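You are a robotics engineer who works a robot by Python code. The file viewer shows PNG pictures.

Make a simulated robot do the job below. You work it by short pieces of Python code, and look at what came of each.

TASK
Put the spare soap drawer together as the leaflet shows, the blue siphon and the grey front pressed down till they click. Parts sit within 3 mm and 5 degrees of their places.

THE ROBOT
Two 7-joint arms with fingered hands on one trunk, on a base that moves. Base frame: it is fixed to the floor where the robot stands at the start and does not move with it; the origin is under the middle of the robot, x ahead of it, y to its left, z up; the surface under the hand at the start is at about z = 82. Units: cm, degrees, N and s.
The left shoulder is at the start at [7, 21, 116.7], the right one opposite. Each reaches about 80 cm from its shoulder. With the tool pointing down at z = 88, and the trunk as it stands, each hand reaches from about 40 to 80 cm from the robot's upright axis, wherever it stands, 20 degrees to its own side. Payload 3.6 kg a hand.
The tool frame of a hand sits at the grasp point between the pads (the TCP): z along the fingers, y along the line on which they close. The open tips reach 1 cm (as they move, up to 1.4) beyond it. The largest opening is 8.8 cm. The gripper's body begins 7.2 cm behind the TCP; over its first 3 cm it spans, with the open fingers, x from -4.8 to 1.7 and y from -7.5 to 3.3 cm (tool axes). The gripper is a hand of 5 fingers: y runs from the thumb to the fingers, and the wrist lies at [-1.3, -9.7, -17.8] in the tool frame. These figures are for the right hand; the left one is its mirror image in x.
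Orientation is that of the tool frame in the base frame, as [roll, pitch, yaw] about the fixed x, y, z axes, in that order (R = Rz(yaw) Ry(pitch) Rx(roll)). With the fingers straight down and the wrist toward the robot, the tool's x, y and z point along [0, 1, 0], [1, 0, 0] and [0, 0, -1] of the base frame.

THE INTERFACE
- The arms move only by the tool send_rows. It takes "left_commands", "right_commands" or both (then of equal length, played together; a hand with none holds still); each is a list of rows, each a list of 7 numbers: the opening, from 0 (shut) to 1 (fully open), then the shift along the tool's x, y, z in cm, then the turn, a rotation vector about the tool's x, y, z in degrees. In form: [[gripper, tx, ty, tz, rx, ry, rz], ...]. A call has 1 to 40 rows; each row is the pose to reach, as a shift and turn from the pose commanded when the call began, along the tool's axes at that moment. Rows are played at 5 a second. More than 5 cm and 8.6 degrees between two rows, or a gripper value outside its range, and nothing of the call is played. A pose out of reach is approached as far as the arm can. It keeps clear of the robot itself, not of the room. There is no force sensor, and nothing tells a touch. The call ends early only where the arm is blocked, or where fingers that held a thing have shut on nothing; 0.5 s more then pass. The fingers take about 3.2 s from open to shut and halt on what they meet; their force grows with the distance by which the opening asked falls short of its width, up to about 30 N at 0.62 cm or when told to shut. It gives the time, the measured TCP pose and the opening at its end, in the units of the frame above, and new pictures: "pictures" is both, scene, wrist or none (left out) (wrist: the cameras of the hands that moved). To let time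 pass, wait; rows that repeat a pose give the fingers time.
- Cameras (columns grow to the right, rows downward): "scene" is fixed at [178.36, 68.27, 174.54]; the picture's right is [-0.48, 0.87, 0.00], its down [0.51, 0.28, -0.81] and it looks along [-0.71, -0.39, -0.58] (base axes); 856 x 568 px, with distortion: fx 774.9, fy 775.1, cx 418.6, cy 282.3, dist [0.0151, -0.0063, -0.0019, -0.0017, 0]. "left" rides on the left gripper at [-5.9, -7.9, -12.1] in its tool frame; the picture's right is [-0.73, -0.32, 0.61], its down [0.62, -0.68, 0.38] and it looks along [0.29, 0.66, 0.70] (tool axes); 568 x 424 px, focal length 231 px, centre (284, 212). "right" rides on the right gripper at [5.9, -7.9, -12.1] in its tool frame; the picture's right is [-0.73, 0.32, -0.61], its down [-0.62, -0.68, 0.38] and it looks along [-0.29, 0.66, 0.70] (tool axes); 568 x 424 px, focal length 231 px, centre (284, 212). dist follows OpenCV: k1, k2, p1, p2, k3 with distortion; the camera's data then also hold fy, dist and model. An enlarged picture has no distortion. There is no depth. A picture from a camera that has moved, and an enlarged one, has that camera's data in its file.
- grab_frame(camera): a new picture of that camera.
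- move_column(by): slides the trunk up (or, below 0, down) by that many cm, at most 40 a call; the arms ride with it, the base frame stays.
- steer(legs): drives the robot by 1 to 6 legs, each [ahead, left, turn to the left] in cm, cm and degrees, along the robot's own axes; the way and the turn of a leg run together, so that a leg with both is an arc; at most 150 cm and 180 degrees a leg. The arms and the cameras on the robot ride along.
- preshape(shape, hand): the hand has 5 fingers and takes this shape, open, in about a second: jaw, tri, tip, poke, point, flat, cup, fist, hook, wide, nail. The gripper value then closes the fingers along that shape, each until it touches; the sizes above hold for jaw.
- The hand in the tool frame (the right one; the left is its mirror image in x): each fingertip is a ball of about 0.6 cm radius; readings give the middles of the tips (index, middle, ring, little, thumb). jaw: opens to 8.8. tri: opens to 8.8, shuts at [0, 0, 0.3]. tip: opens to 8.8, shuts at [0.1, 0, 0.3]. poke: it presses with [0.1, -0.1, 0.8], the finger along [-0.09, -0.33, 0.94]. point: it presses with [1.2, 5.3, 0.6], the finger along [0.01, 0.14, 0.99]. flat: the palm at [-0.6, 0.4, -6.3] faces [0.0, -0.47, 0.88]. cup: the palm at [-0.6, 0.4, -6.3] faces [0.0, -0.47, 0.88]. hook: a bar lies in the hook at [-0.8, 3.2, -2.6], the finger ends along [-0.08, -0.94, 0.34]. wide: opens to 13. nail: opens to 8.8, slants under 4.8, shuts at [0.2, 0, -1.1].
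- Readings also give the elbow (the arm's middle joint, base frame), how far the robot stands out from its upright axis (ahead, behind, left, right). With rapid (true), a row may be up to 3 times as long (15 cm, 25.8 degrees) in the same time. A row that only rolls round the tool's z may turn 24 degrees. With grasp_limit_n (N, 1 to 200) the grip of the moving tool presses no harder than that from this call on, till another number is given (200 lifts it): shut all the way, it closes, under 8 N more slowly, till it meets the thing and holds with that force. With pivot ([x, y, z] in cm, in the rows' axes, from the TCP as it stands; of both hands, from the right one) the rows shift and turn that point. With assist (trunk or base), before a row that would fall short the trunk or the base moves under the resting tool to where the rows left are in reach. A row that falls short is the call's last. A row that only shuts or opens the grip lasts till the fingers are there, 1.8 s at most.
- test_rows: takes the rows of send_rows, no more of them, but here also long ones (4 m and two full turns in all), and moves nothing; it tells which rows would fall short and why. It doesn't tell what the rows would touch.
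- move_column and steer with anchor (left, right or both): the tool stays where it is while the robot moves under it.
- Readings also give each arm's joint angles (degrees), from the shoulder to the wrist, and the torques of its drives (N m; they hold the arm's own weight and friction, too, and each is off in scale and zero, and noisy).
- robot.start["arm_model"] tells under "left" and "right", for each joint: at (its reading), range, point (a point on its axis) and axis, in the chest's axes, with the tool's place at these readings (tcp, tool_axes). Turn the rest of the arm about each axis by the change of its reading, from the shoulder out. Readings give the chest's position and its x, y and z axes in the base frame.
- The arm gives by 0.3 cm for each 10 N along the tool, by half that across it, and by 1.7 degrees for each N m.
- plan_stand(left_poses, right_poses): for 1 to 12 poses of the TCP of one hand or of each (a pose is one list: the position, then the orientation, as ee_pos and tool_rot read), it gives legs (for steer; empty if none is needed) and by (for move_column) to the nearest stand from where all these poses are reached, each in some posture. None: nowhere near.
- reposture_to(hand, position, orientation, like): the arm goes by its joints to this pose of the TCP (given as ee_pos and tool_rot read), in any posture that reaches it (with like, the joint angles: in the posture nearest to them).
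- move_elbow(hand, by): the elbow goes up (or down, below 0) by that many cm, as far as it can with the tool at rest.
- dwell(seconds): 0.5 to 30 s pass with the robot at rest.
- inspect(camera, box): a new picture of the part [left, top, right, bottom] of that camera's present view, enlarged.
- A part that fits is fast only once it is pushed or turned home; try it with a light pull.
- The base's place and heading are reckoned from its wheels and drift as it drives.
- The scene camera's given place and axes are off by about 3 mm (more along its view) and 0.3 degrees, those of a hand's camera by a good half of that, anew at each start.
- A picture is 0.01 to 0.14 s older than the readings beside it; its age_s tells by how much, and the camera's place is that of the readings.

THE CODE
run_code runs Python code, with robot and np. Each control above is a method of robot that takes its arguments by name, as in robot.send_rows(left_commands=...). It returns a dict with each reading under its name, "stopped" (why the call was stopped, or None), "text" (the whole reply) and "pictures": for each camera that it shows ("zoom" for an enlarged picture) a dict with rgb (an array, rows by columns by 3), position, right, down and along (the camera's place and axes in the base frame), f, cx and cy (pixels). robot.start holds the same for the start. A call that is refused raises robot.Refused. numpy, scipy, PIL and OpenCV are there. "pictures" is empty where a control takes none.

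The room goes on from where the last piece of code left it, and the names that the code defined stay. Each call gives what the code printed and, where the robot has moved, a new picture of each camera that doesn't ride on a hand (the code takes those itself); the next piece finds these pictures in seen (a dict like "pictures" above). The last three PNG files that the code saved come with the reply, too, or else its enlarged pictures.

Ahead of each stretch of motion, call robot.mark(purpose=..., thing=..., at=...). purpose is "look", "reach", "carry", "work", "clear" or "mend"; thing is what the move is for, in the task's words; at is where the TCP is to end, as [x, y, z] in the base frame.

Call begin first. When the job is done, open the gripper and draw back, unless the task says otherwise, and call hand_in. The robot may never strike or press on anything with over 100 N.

Request:
begin()

```text
The code runs in /workdir/runs/start0.
t: 0.0
left_ee_pos: [52.49, 19.62, 113.98]
left_tool_rot: [-179.8, 0.0, 89.9]
left_gripper_width: 8.76
left_shape: jaw
left_fingertips: [[-0.42, 4.87, 0.28], [0.94, 5.04, 0.3], [2.3, 4.98, -0.02], [3.64, 4.82, -1.57], [-0.06, -5.01, 0.13]]
left_joint angles: [115.8, 53.3, -93.3, 111.0, 79.1, -80.9, 58.8]
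left_joint torques: [11.24, -2.48, 5.83, -2.03, -0.46, 0.25, -0.04]
left_elbow: [25.84, 43.91, 125.57]
right_ee_pos: [50.36, -26.08, 103.94]
right_tool_rot: [-179.9, 0.0, 90.1]
right_gripper_width: 8.79
right_shape: jaw
right_fingertips: [[0.44, 4.87, 0.19], [-0.93, 4.98, 0.3], [-2.33, 5.1, 0.04], [-3.61, 4.76, -1.63], [-0.01, -5.06, -0.01]]
right_joint angles: [77.9, 67.2, -65.6, 121.3, 63.5, -80.9, 52.2]
right_joint torques: [10.31, 1.97, 5.33, 0.53, -0.43, 0.36, -0.12]
right_elbow: [21.42, -48.18, 114.85]
trunk travel left (down, up): [-70.2, 23.8]
robot x, y, heading: [0.08, -0.28, -0.1]
stands out: [59.0, 26.7, 50.4, 55.5]
chest position: [0.21, -0.09, 116.71]
chest axes: [[1.0, 0.0, -0.0026], [0.0, 1.0, 0.0002], [0.0026, -0.0002, 1.0]]
at 0 s; pictures: scene
```

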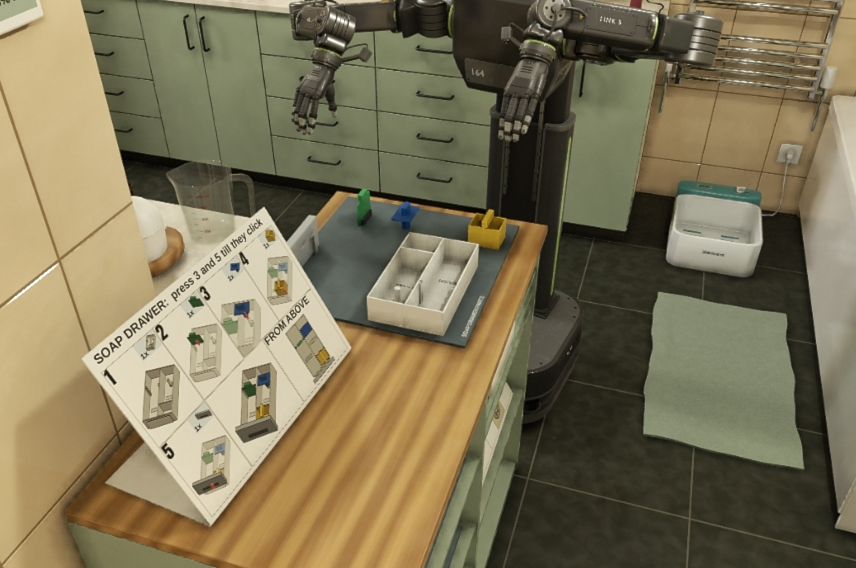

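```python
from PIL import Image
import cv2
def save(p,name):
    Image.fromarray(p['rgb'] if isinstance(p,dict) else p).save(name)
print(robot.start.keys())
r=robot.inspect(camera='scene',box=[70,195,370,535]); print(r['text']); print(r['pictures']['zoom']['rgb'].shape)
r=robot.inspect(camera='scene',box=[280,170,540,360]); print(r['text'])
print({k:v for k,v in r['pictures']['zoom'].items() if k!='rgb'})
print(robot.start['arm_model'])
```

```text
dict_keys(['stopped', 'text', 't', 'left_ee_pos', 'left_tool_rot', 'left_gripper_width', 'left_shape', 'left_fingertips', 'left_joint angles', 'left_joint torques', 'left_elbow', 'right_ee_pos', 'right_tool_rot', 'right_gripper_width', 'right_shape', 'right_fingertips', 'right_joint angles', 'right_joint torques', 'right_elbow', 'trunk travel left (down, up)', 'robot x, y, heading', 'stands out', 'chest position', 'chest axes', 'pictures', 'arm_model'])
1.67 times; it has an f, cx and cy of its own
(569, 856, 3)
2.99 times; it has an f, cx and cy of its own
{'position': array([178.36,  68.27, 174.54]), 'right': array([-0.4847,  0.8747,  0.    ]), 'down': array([ 0.5097,  0.2825, -0.8126]), 'along': array([-0.7108, -0.3939, -0.5828]), 'f': 2319.7, 'cx': 453.2, 'cy': 335.6, 'age_s': 0.129}
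{'left': {'at': [115.79, 53.28, -93.34, 111.04, 79.15, -80.94, 58.83], 'range': [[-66.0, 170.0], [-23.0, 147.0], [-147.0, 147.0], [2.0, 144.0], [-164.0, 164.0], [-81.0, 81.0], [-172.0, 172.0]], 'point': [[6.7, 14.26, 0.03], [6.7, 21.06, 0.03], [11.64, 28.44, 2.43], [25.36, 43.91, 8.91], [32.28, 37.59, 11.65], [42.23, 20.87, 15.3], [45.56, 20.86, 10.92]], 'axis': [[0.0, -1.0, 0.0002], [-0.4375, 0.0002, 0.8992], [-0.5376, -0.8017, -0.2614], [0.3947, 0.0346, -0.9181], [-0.5024, 0.8448, -0.1841], [-0.6812, -0.5179, -0.5175], [-0.605, 0.0002, 0.7962]], 'slides': [False, False, False, False, False, False, False], 'tcp': [51.99, 19.6, -2.45], 'tool_axes': [[-0.0001, 1.0, -0.0003], [1.0, 0.0001, 0.004], [0.004, -0.0003, -1.0]]}, 'right': {'at': [77.94, 67.17, -65.57, 121.26, 63.54, -80.86, 52.23], 'range': [[-66.0, 170.0], [-23.0, 147.0], [-147.0, 147.0], [2.0, 144.0], [-164.0, 164.0], [-81.0, 81.0], [-172.0, 172.0]], 'point': [[6.7, -14.21, 0.04], [6.7, -21.0, 0.04], [10.19, -29.48, -0.7], [20.98, -48.25, -1.74], [28.68, -42.73, 0.64], [40.12, -27.28, 5.38], [43.45, -27.28, 1.0]], 'axis': [[0.0, -1.0, 0.0002], [-0.2064, -0.0002, -0.9785], [0.3797, -0.9217, -0.0799], [-0.1851, -0.1603, 0.9696], [0.5777, 0.7804, 0.2393], [0.6292, -0.6125, 0.4784], [0.6051, -0.0003, -0.7961]], 'slides': [False, False, False, False, False, False, False], 'tcp': [49.88, -26.02, -12.36], 'tool_axes': [[0.0002, 1.0, -0.0002], [1.0, -0.0002, 0.0041], [0.0041, -0.0002, -1.0]]}}
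at 0 s; pictures: 002_zoom.png, 003_zoom.png
```

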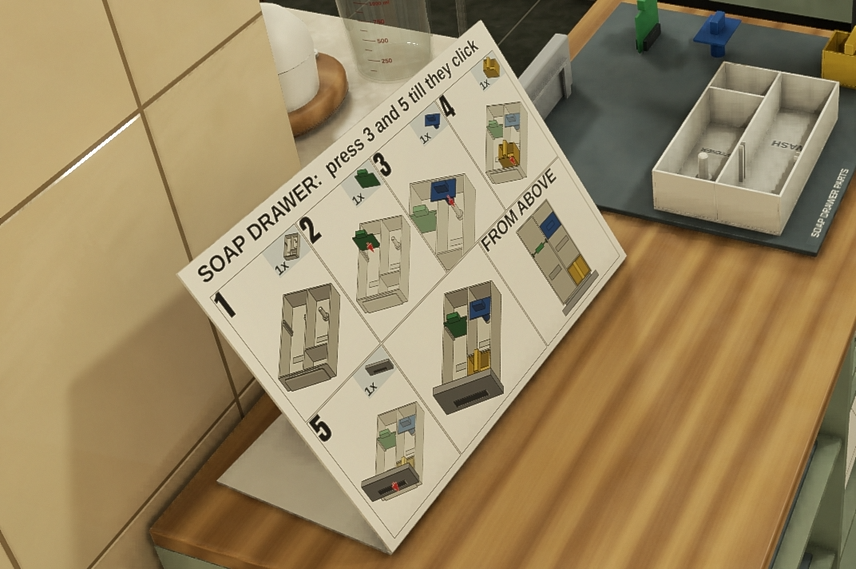

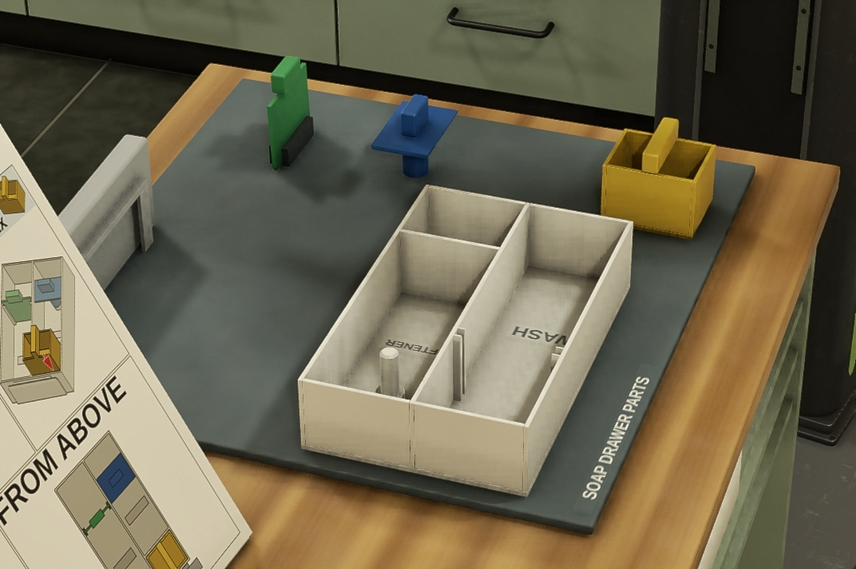

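```python
SC=robot.start['pictures']['scene']
print({k:v for k,v in SC.items() if k!='rgb'})
def ray(p,u,v):
    x=(u-p['cx'])/p['f']; y=(v-p['cy'])/p.get('fy',p['f'])
    if p.get('dist') is not None:
        K=np.array([[p['f'],0,p['cx']],[0,p.get('fy',p['f']),p['cy']],[0,0,1]])
        x,y=cv2.undistortPoints(np.array([[[u,v]]],float),K,np.array(p['dist'],float))[0,0]
    d=np.array(p['right'])*x+np.array(p['down'])*y+np.array(p['along'])
    return np.array(p['position']),d/np.linalg.norm(d)
def hit(p,u,v,z):
    o,d=ray(p,u,v); return o+d*(z-o[2])/d[2]
def proj(p,X):
    X=np.array(X,float)-np.array(p['position'])
    x=X@np.array(p['right']);y=X@np.array(p['down']);z=X@np.array(p['along'])
    x=x/z;y=y/z
    if p.get('dist') is not None:
        k1,k2,p1,p2,k3=p['dist']; r2=x*x+y*y; s=1+k1*r2+k2*r2**2+k3*r2**3
        x,y=x*s+2*p1*x*y+p2*(r2+2*x*x), y*s+p1*(r2+2*y*y)+2*p2*x*y
    return np.stack([p['cx']+p['f']*x,p['cy']+p.get('fy',p['f'])*y],-1)
def zoom(box,cam='scene'):
    return robot.inspect(camera=cam,box=box)['pictures']['zoom']
L0=robot.grab_frame(camera='left')['pictures']['left']; R0=robot.grab_frame(camera='right')['pictures']['right']
save(cv2.resize(L0['rgb'],None,fx=2,fy=2,interpolation=cv2.INTER_CUBIC),'L0.png');save(cv2.resize(R0['rgb'],None,fx=2,fy=2,interpolation=cv2.INTER_CUBIC),'R0.png')
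# leaflet mosaic
W,H=2000,1400
src=np.float32([[83,359],[264,207],[351,348],[211,526]])
dst=np.float32([[0,0],[W,0],[W,H],[0,H]])
Hm=cv2.getPerspectiveTransform(dst,src)
gx,gy=np.meshgrid(np.arange(W),np.arange(H))
pts=cv2.perspectiveTransform(np.stack([gx,gy],-1).reshape(-1,1,2).astype(np.float32),Hm).reshape(H,W,2)
xn=(pts[...,0]-SC['cx'])/SC['f']; yn=(pts[...,1]-SC['cy'])/SC['f']
out=np.zeros((H,W,3),np.uint8)
for l in (75,145,215):
  for t in range(200,530,80):
    z=zoom([l,t,l+140,min(t+93,568)])
    mx=(xn*z['f']+z['cx']).astype(np.float32);my=(yn*z['f']+z['cy']).astype(np.float32)
    h,w=z['rgb'].shape[:2]
    m=(mx>2)&(my>2)&(mx<w-3)&(my<h-3)
    im=cv2.remap(z['rgb'],mx,my,cv2.INTER_CUBIC); out[m]=im[m]
save(out,'leaf.png')
```

```text
{'position': array([178.36,  68.27, 174.54]), 'right': array([-0.4847,  0.8747,  0.    ]), 'down': array([ 0.5097,  0.2825, -0.8126]), 'along': array([-0.7108, -0.3939, -0.5828]), 'f': 774.9, 'cx': 418.6, 'cy': 282.3, 'fy': 775.1, 'dist': array([ 0.0151, -0.0063, -0.0019, -0.0017,  0.    ]), 'model': 'radial', 'age_s': 0.129}
at 0 s; pictures: L0.png, R0.png, leaf.png
```

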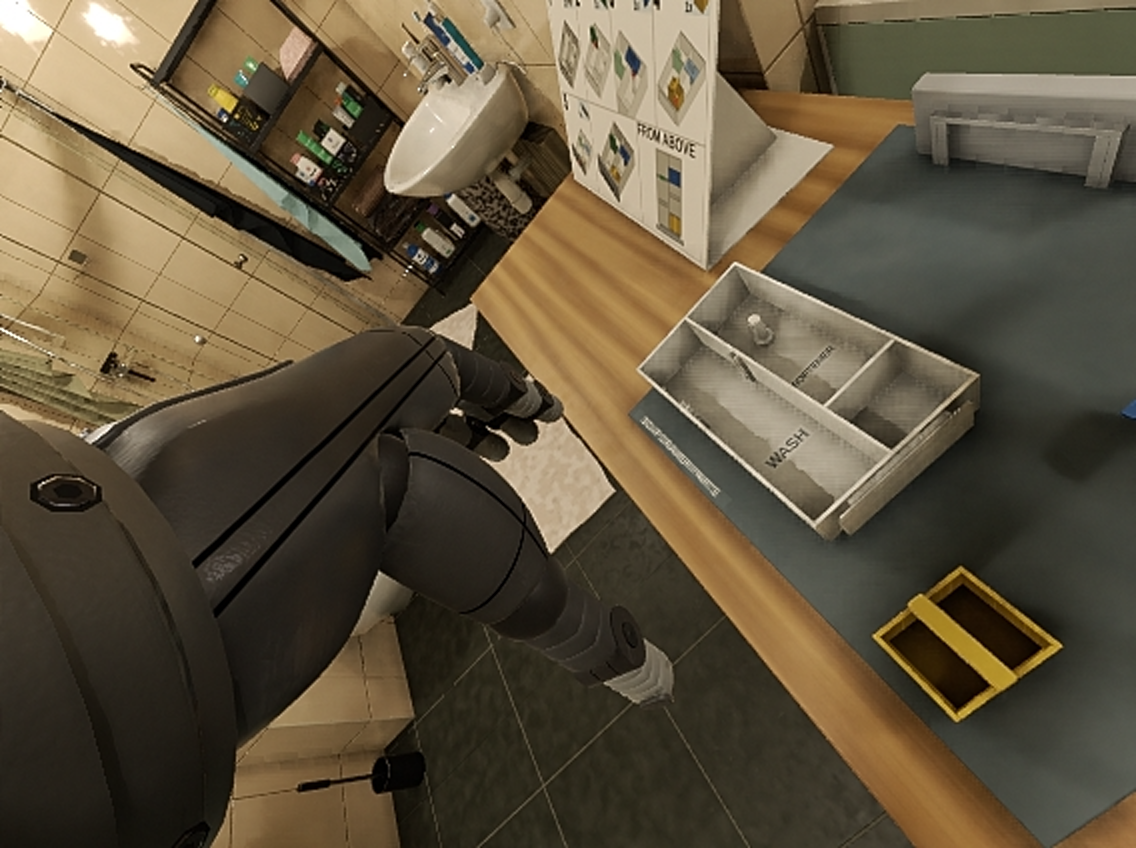

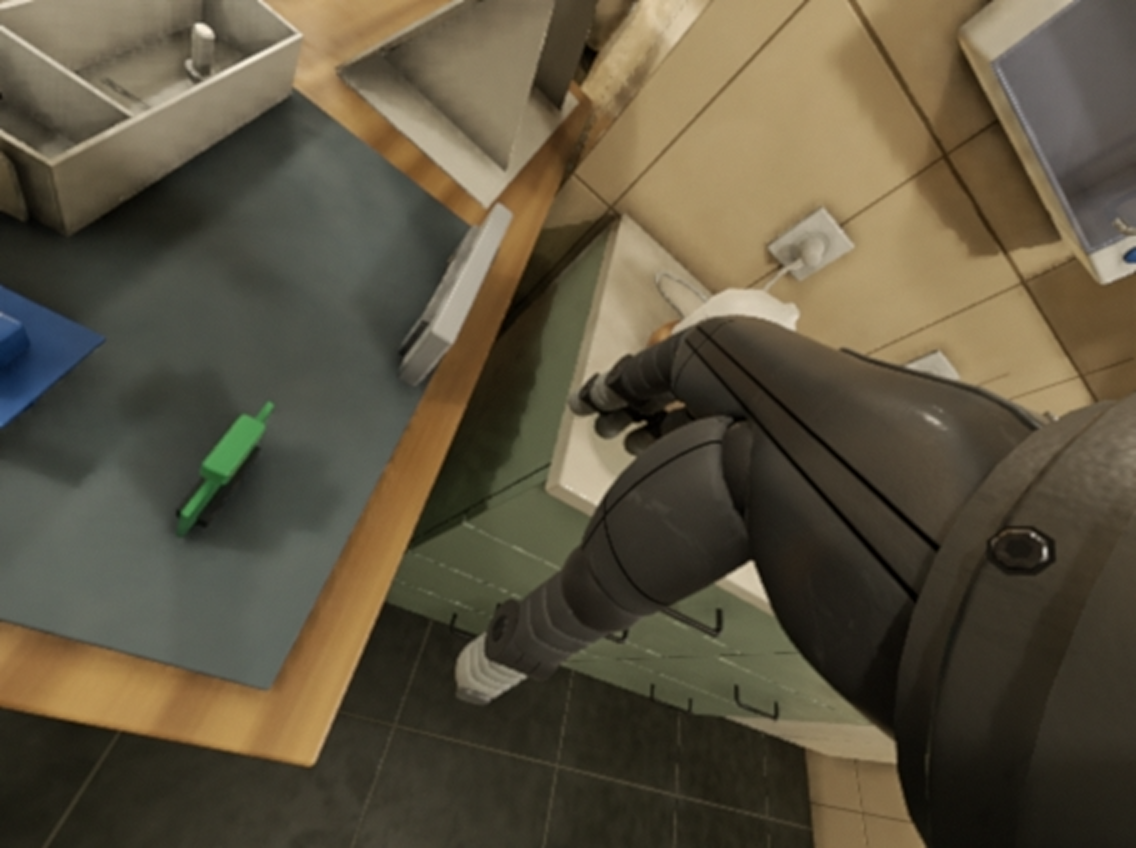

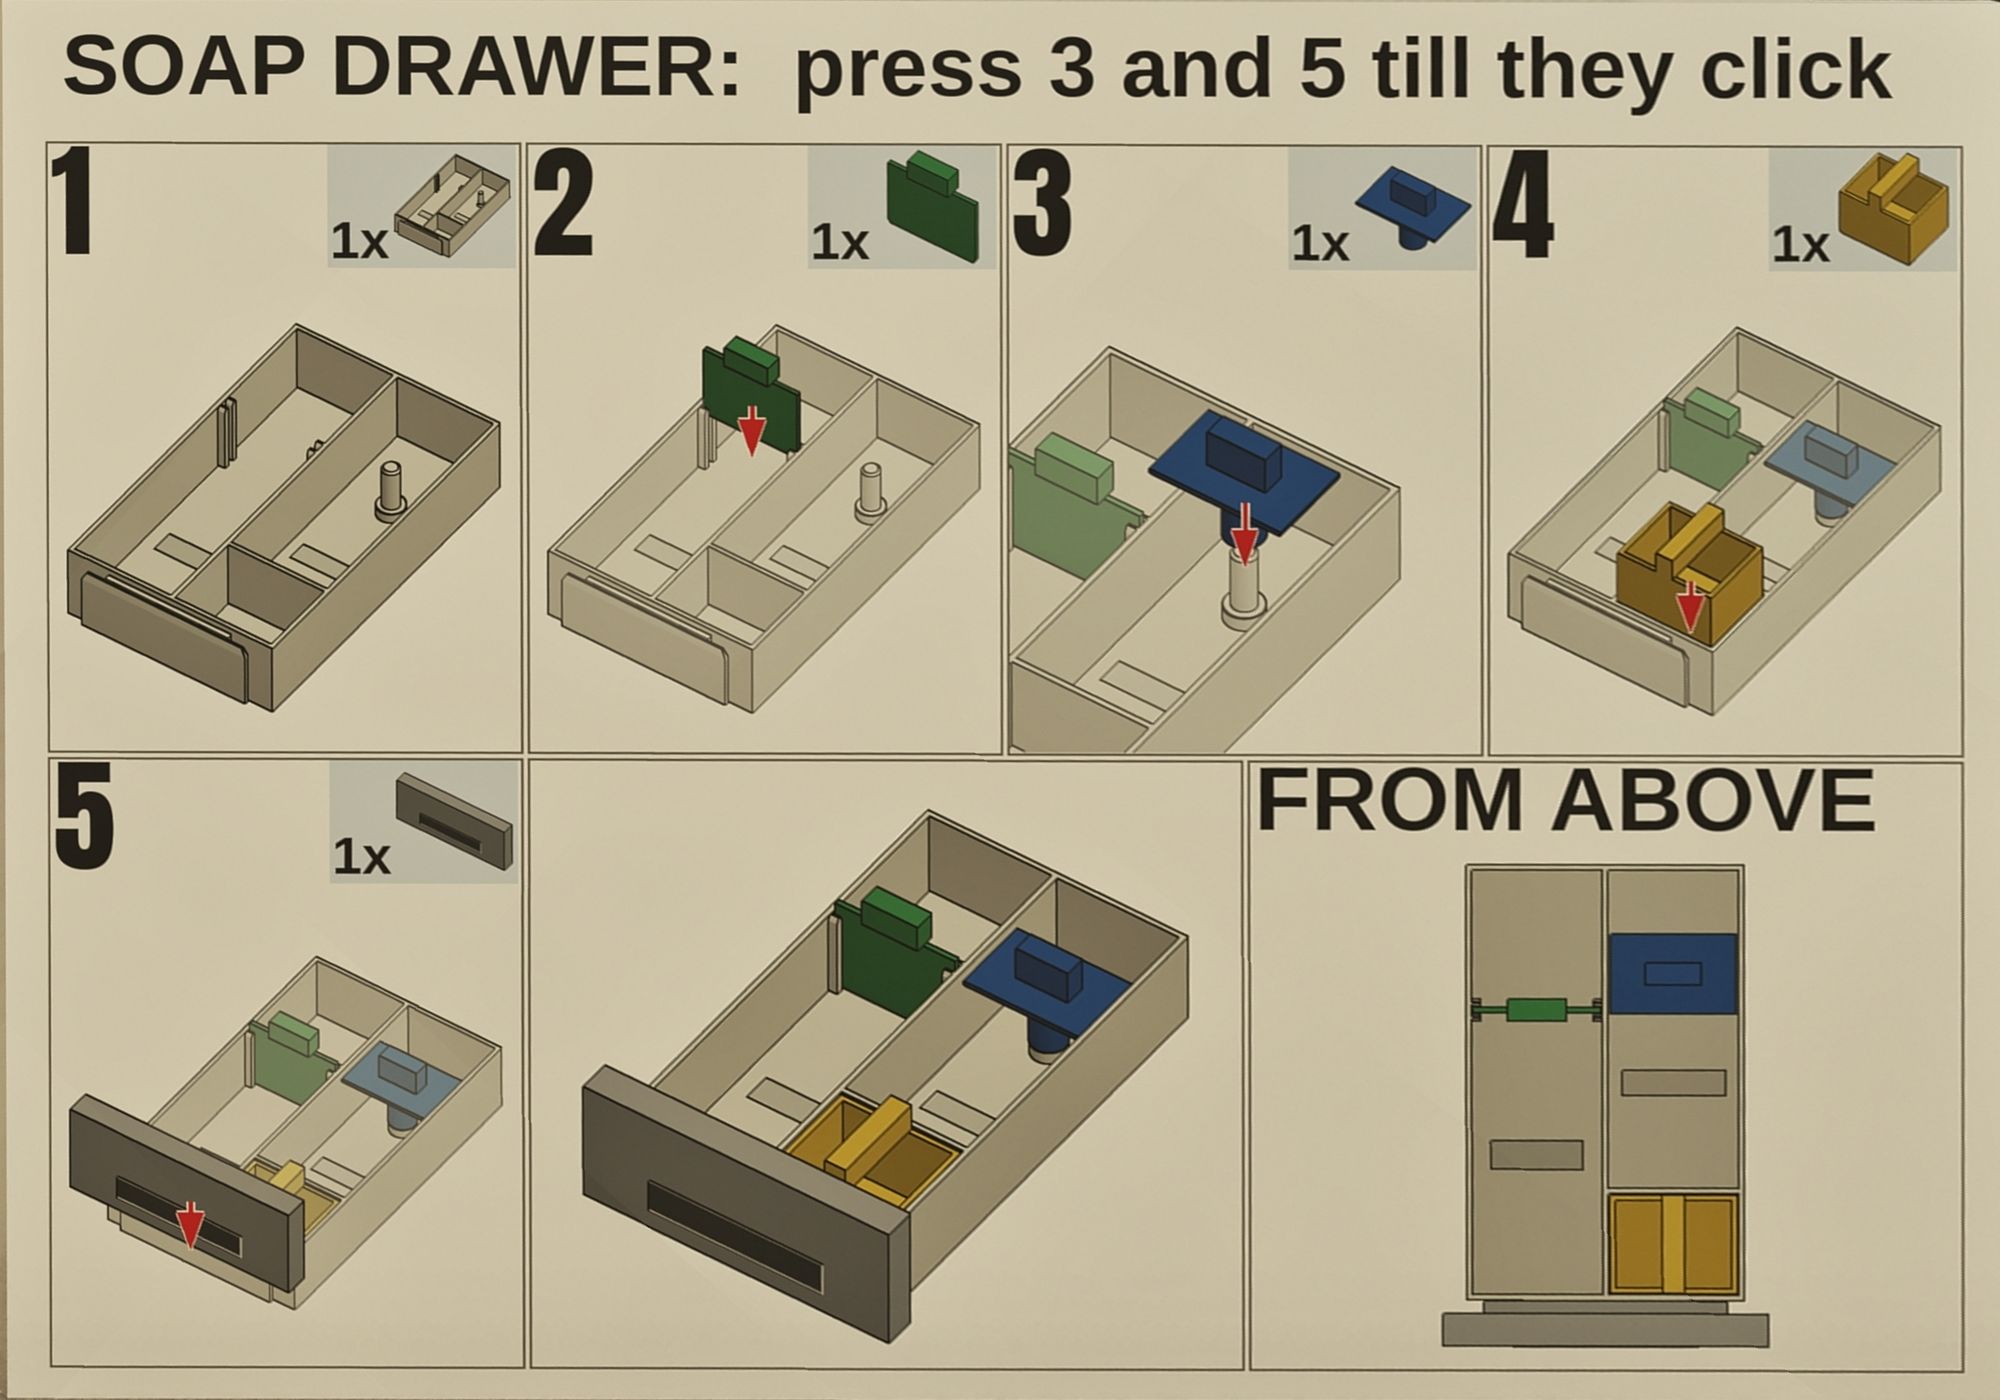

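```python
Z={}
Z['s_dr']=zoom([345,228,505,340]); 
Z['l_dr']=zoom([305,125,505,275],'left')
Z['r_dr']=zoom([0,0,170,127],'right')
for k in Z: print(k,Z[k]['rgb'].shape,{a:b for a,b in Z[k].items() if a!='rgb'})
```

```text
s_dr (569, 856, 3) {'position': array([178.36,  68.27, 174.54]), 'right': array([-0.4847,  0.8747,  0.    ]), 'down': array([ 0.5097,  0.2825, -0.8126]), 'along': array([-0.7108, -0.3939, -0.5828]), 'f': 3931.6, 'cx': 395.3, 'cy': 275.4, 'age_s': 0.129}
l_dr (424, 568, 3) {'position': array([ 44.75,  13.69, 126.14]), 'right': array([-0.3227, -0.7259, -0.6074]), 'down': array([-0.6821,  0.6232, -0.3825]), 'along': array([ 0.6562,  0.2908, -0.6963]), 'f': 653.1, 'cx': -58.0, 'cy': 245.9, 'age_s': 0.105}
r_dr (424, 568, 3) {'position': array([ 42.52, -20.07, 116.07]), 'right': array([ 0.3239, -0.7266,  0.606 ]), 'down': array([-0.6816, -0.6234, -0.3832]), 'along': array([ 0.6562, -0.2889, -0.6971]), 'f': 771.4, 'cx': 948.2, 'cy': 707.8, 'age_s': 0.109}
at 0 s; pictures: 021_zoom.png, 022_zoom.png, 023_zoom.png
```

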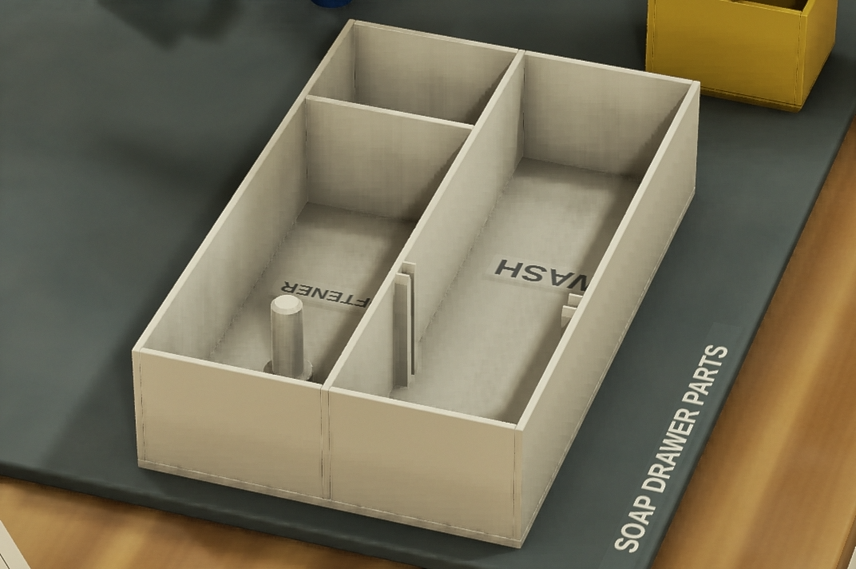

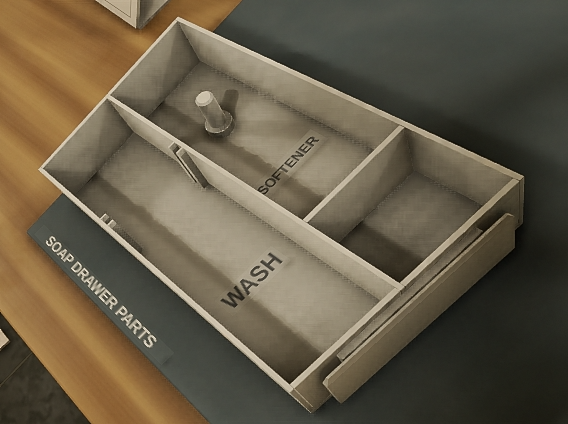

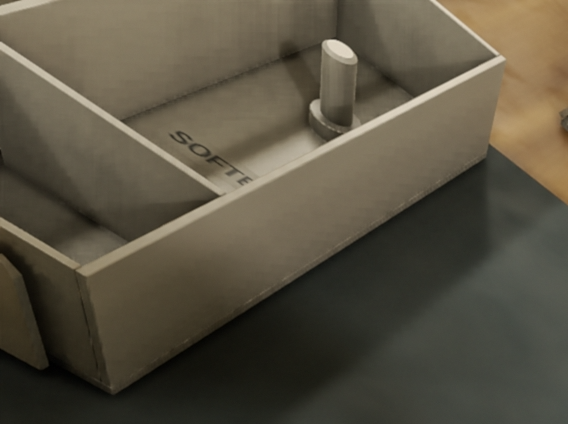

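```python
def tri(*obs):
    A=np.zeros((3,3));b=np.zeros(3);rs=[]
    for p,u,v in obs:
        o,d=ray(p,u,v);M=np.eye(3)-np.outer(d,d);A+=M;b+=M@o;rs.append((o,M))
    X=np.linalg.solve(A,b)
    return X.round(2),[round(float(np.linalg.norm(M@(X-o))),2) for o,M in rs]
s,l,r_=Z['s_dr'],Z['l_dr'],Z['r_dr']
print('top back right',tri((s,133,350),(l,178,17),(r_,504,58)))
print('top back left',tri((s,522,430),(l,39,169)))
print('top front left',tri((s,700,82),(l,291,392)))
print('top front right',tri((s,350,19),(l,524,177),(r_,86,277)))
print('bot back right',tri((s,139,466),(r_,487,156)))
print('bot front left',tri((s,694,193),(l,311,413)))
print('bot front right',tri((l,523,226),(r_,113,393)))
print('peg',tri((s,287,303),(l,204,98),(r_,339,49)))
Z['s_g']=zoom([335,182,405,232]);Z['s_b']=zoom([372,190,442,237]);Z['s_y']=zoom([450,202,525,254])
```

```text
top back right (array([82.2 ,  4.48, 88.65]), [0.39, 0.12, 0.29])
top back left (array([79.66, 19.  , 88.67]), [0.25, 0.25])
top front left (array([56.06, 14.84, 88.76]), [0.31, 0.31])
top front right (array([58.58,  0.26, 88.7 ]), [0.44, 0.23, 0.26])
bot back right (array([82.28,  4.39, 83.32]), [0.25, 0.25])
bot front left (array([56.12, 14.89, 83.41]), [0.33, 0.33])
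bot front right (array([58.47,  0.57, 83.22]), [0.06, 0.06])
peg (array([75.64,  7.15, 87.56]), [0.4, 0.15, 0.26])
at 0 s; pictures: 024_zoom.png, 025_zoom.png, 026_zoom.png
```

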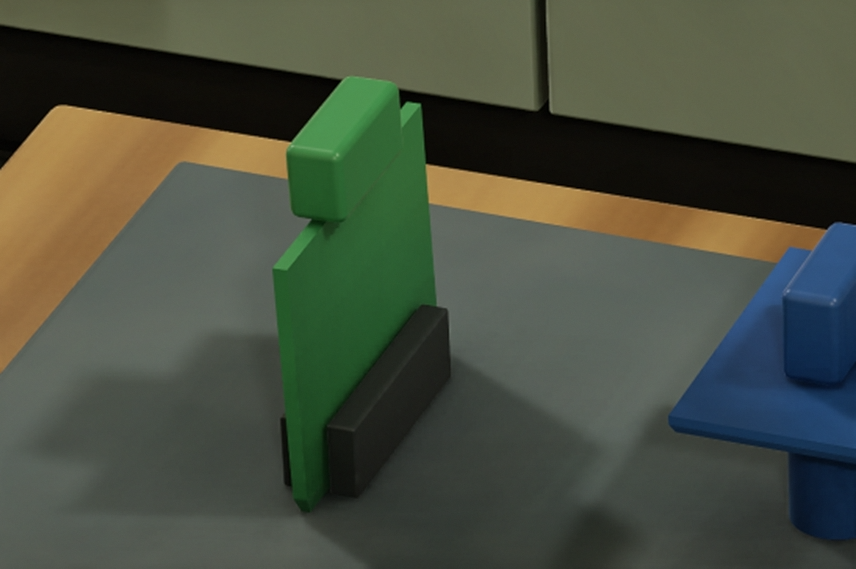

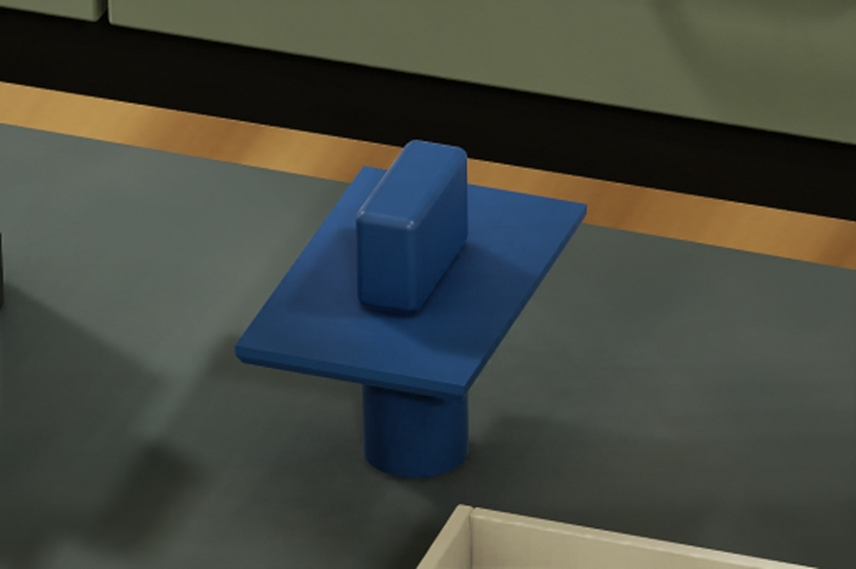

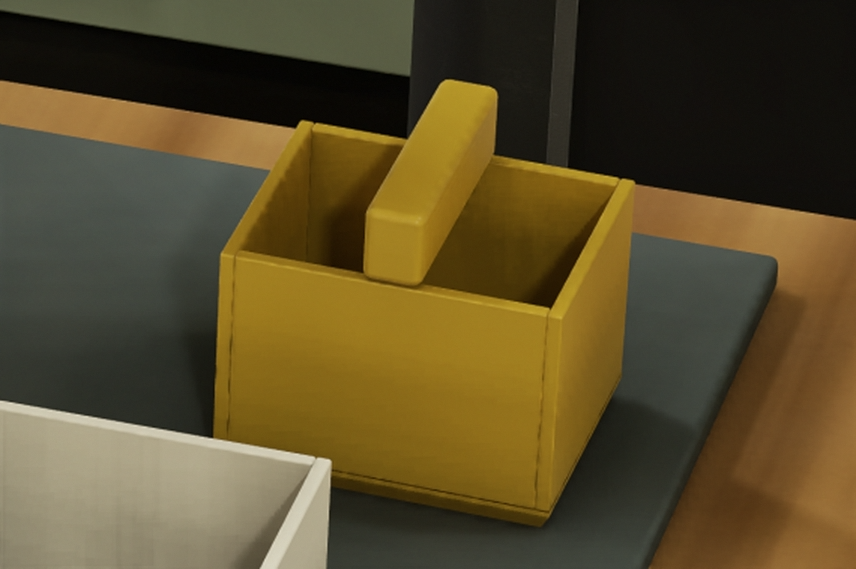

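```python
Z['s_f']=zoom([255,207,355,274]);Z['l_f']=zoom([448,22,568,112],'left');Z['r_f']=zoom([165,95,295,200],'right')
for k in ('l_f','r_f'):
    save(cv2.resize(Z[k]['rgb'],None,fx=2,fy=2,interpolation=cv2.INTER_CUBIC),k+'.png')
save(Z['s_f'],'s_f.png')
```

```text
at 0 s; pictures: l_f.png, r_f.png, s_f.png
```

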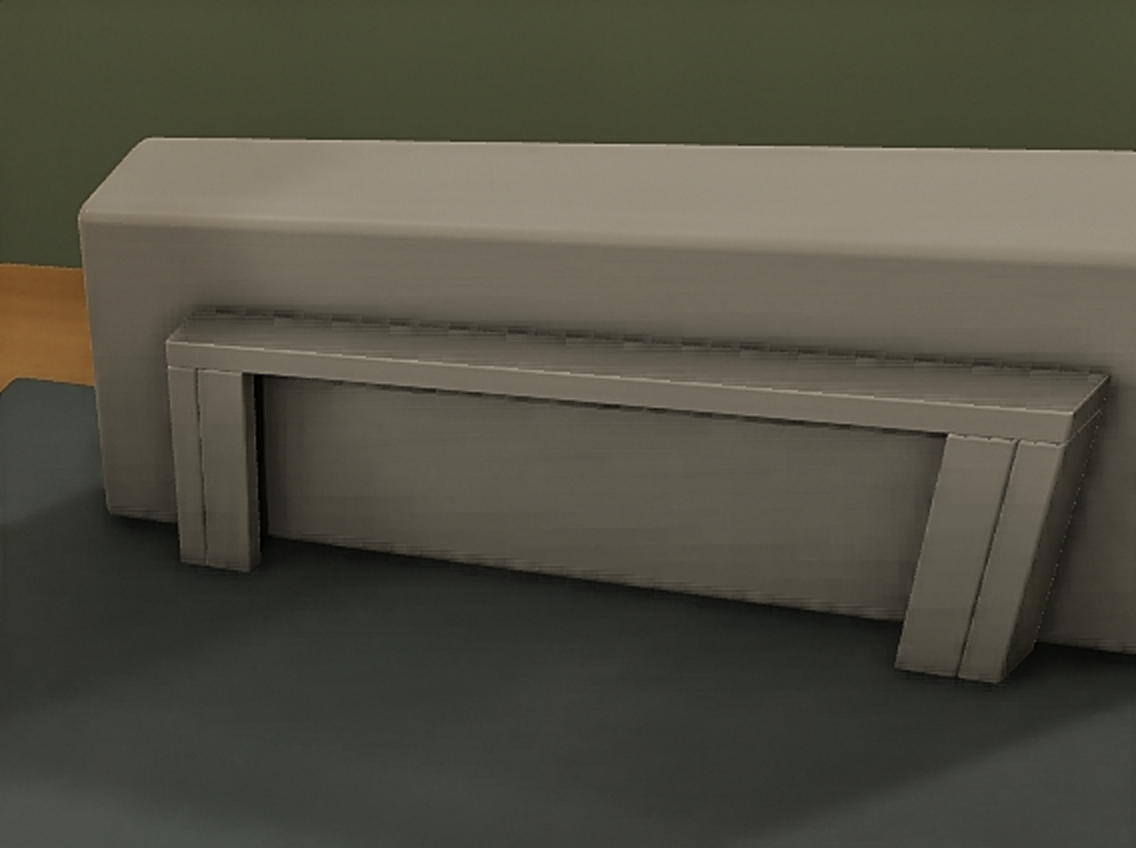

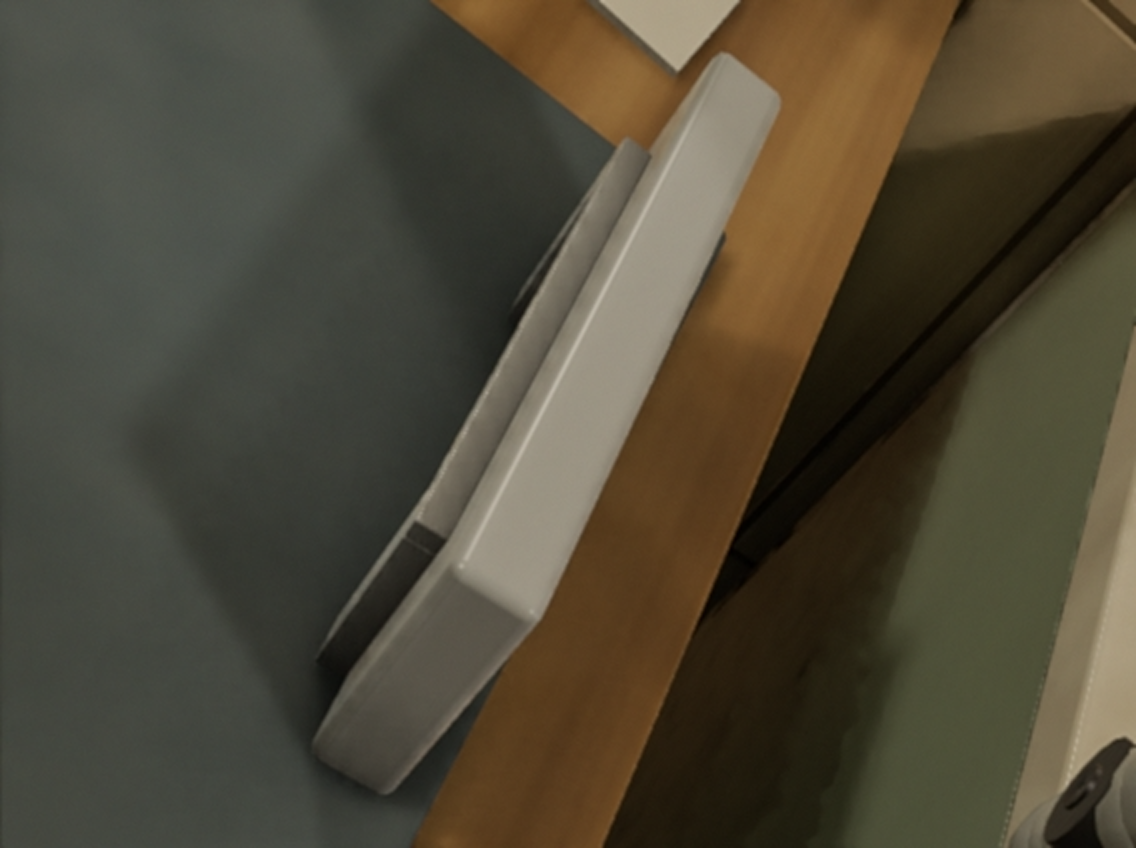

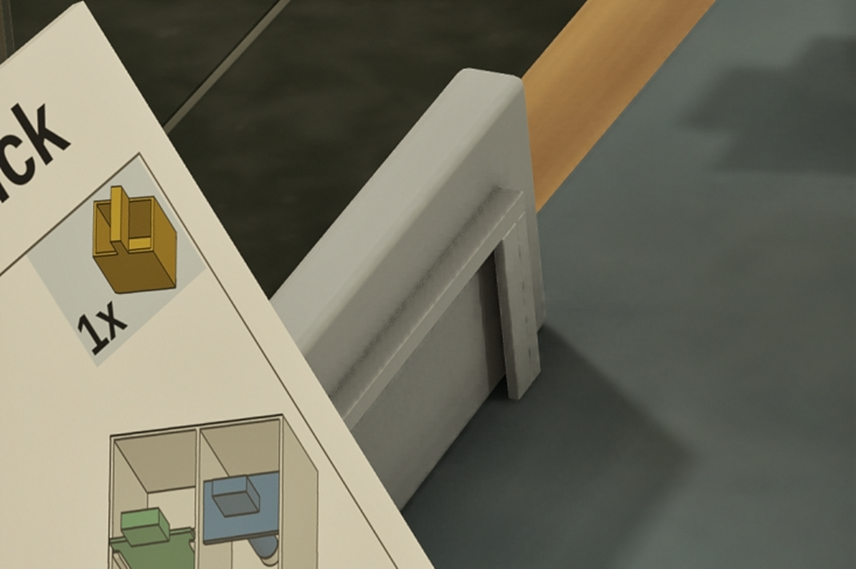

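```python
Z['l_y']=zoom([425,277,545,367],'left');Z['r_g']=zoom([65,195,165,272],'right');Z['r_b']=zoom([0,135,110,220],'right')
for k in ('l_y','r_g','r_b'):
    save(cv2.resize(Z[k]['rgb'],None,fx=2,fy=2,interpolation=cv2.INTER_CUBIC),k+'.png')
```

```text
at 0 s; pictures: l_y.png, r_g.png, r_b.png
```

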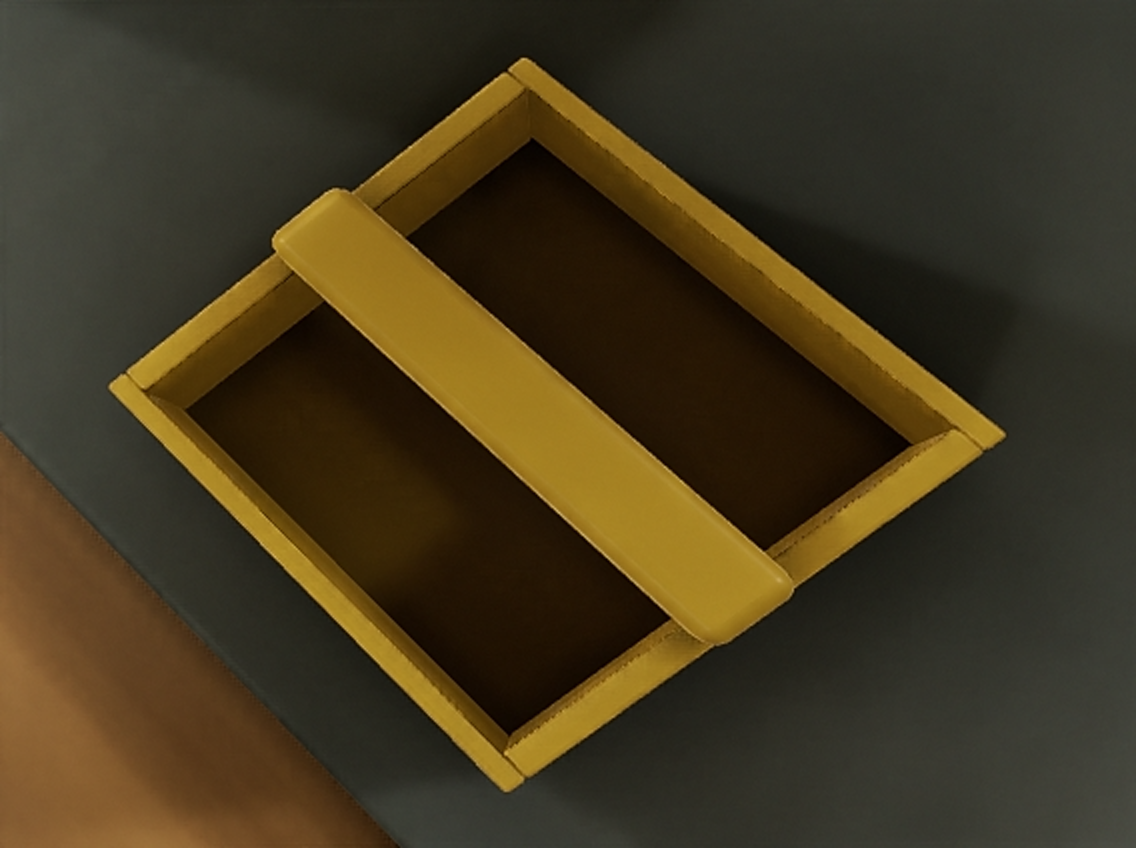

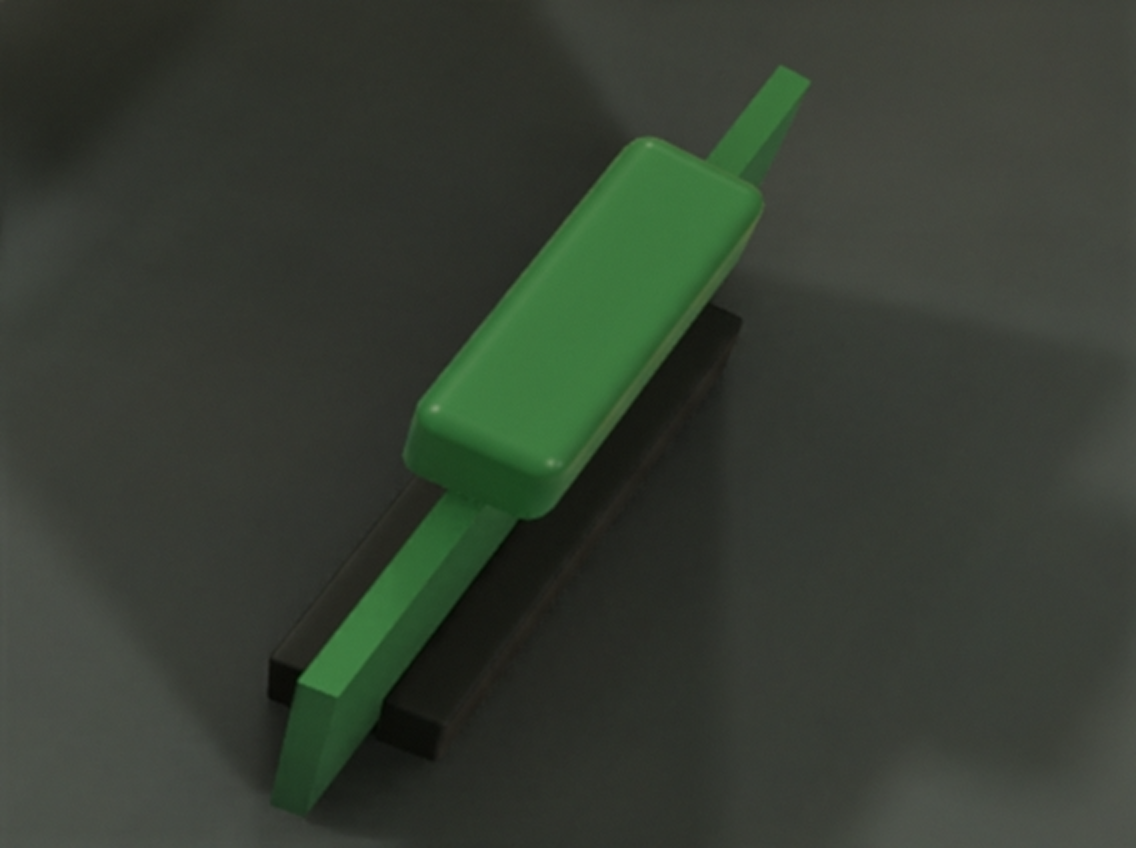

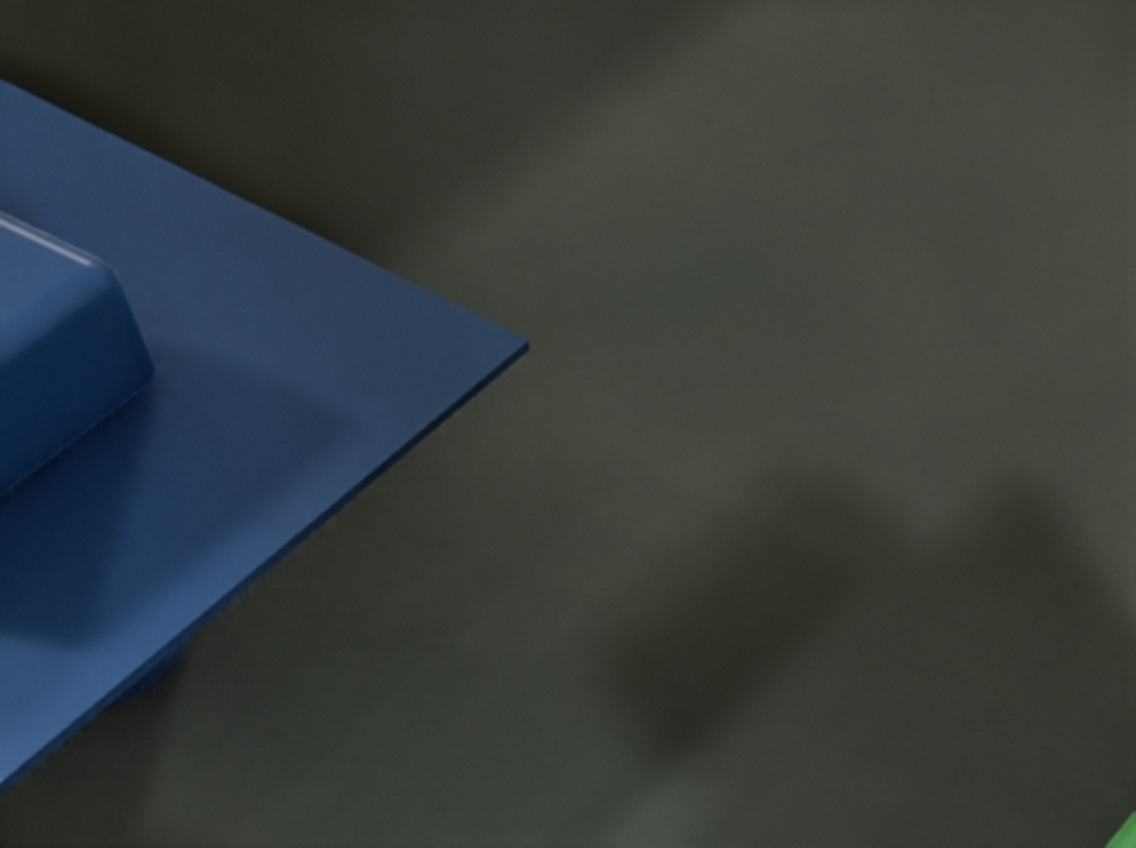

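```python
def sv2(k,f=2): save(cv2.resize(Z[k]['rgb'],None,fx=f,fy=f,interpolation=cv2.INTER_CUBIC),k+'.png')
Z['l_t']=zoom([392,182,512,272],'left');Z['l_p']=zoom([315,128,425,215],'left');Z['s_p']=zoom([385,270,465,323])
for k in ('l_t','l_p'): sv2(k)
sv2('s_p',1)
```

```text
at 0 s; pictures: l_t.png, l_p.png, s_p.png
```

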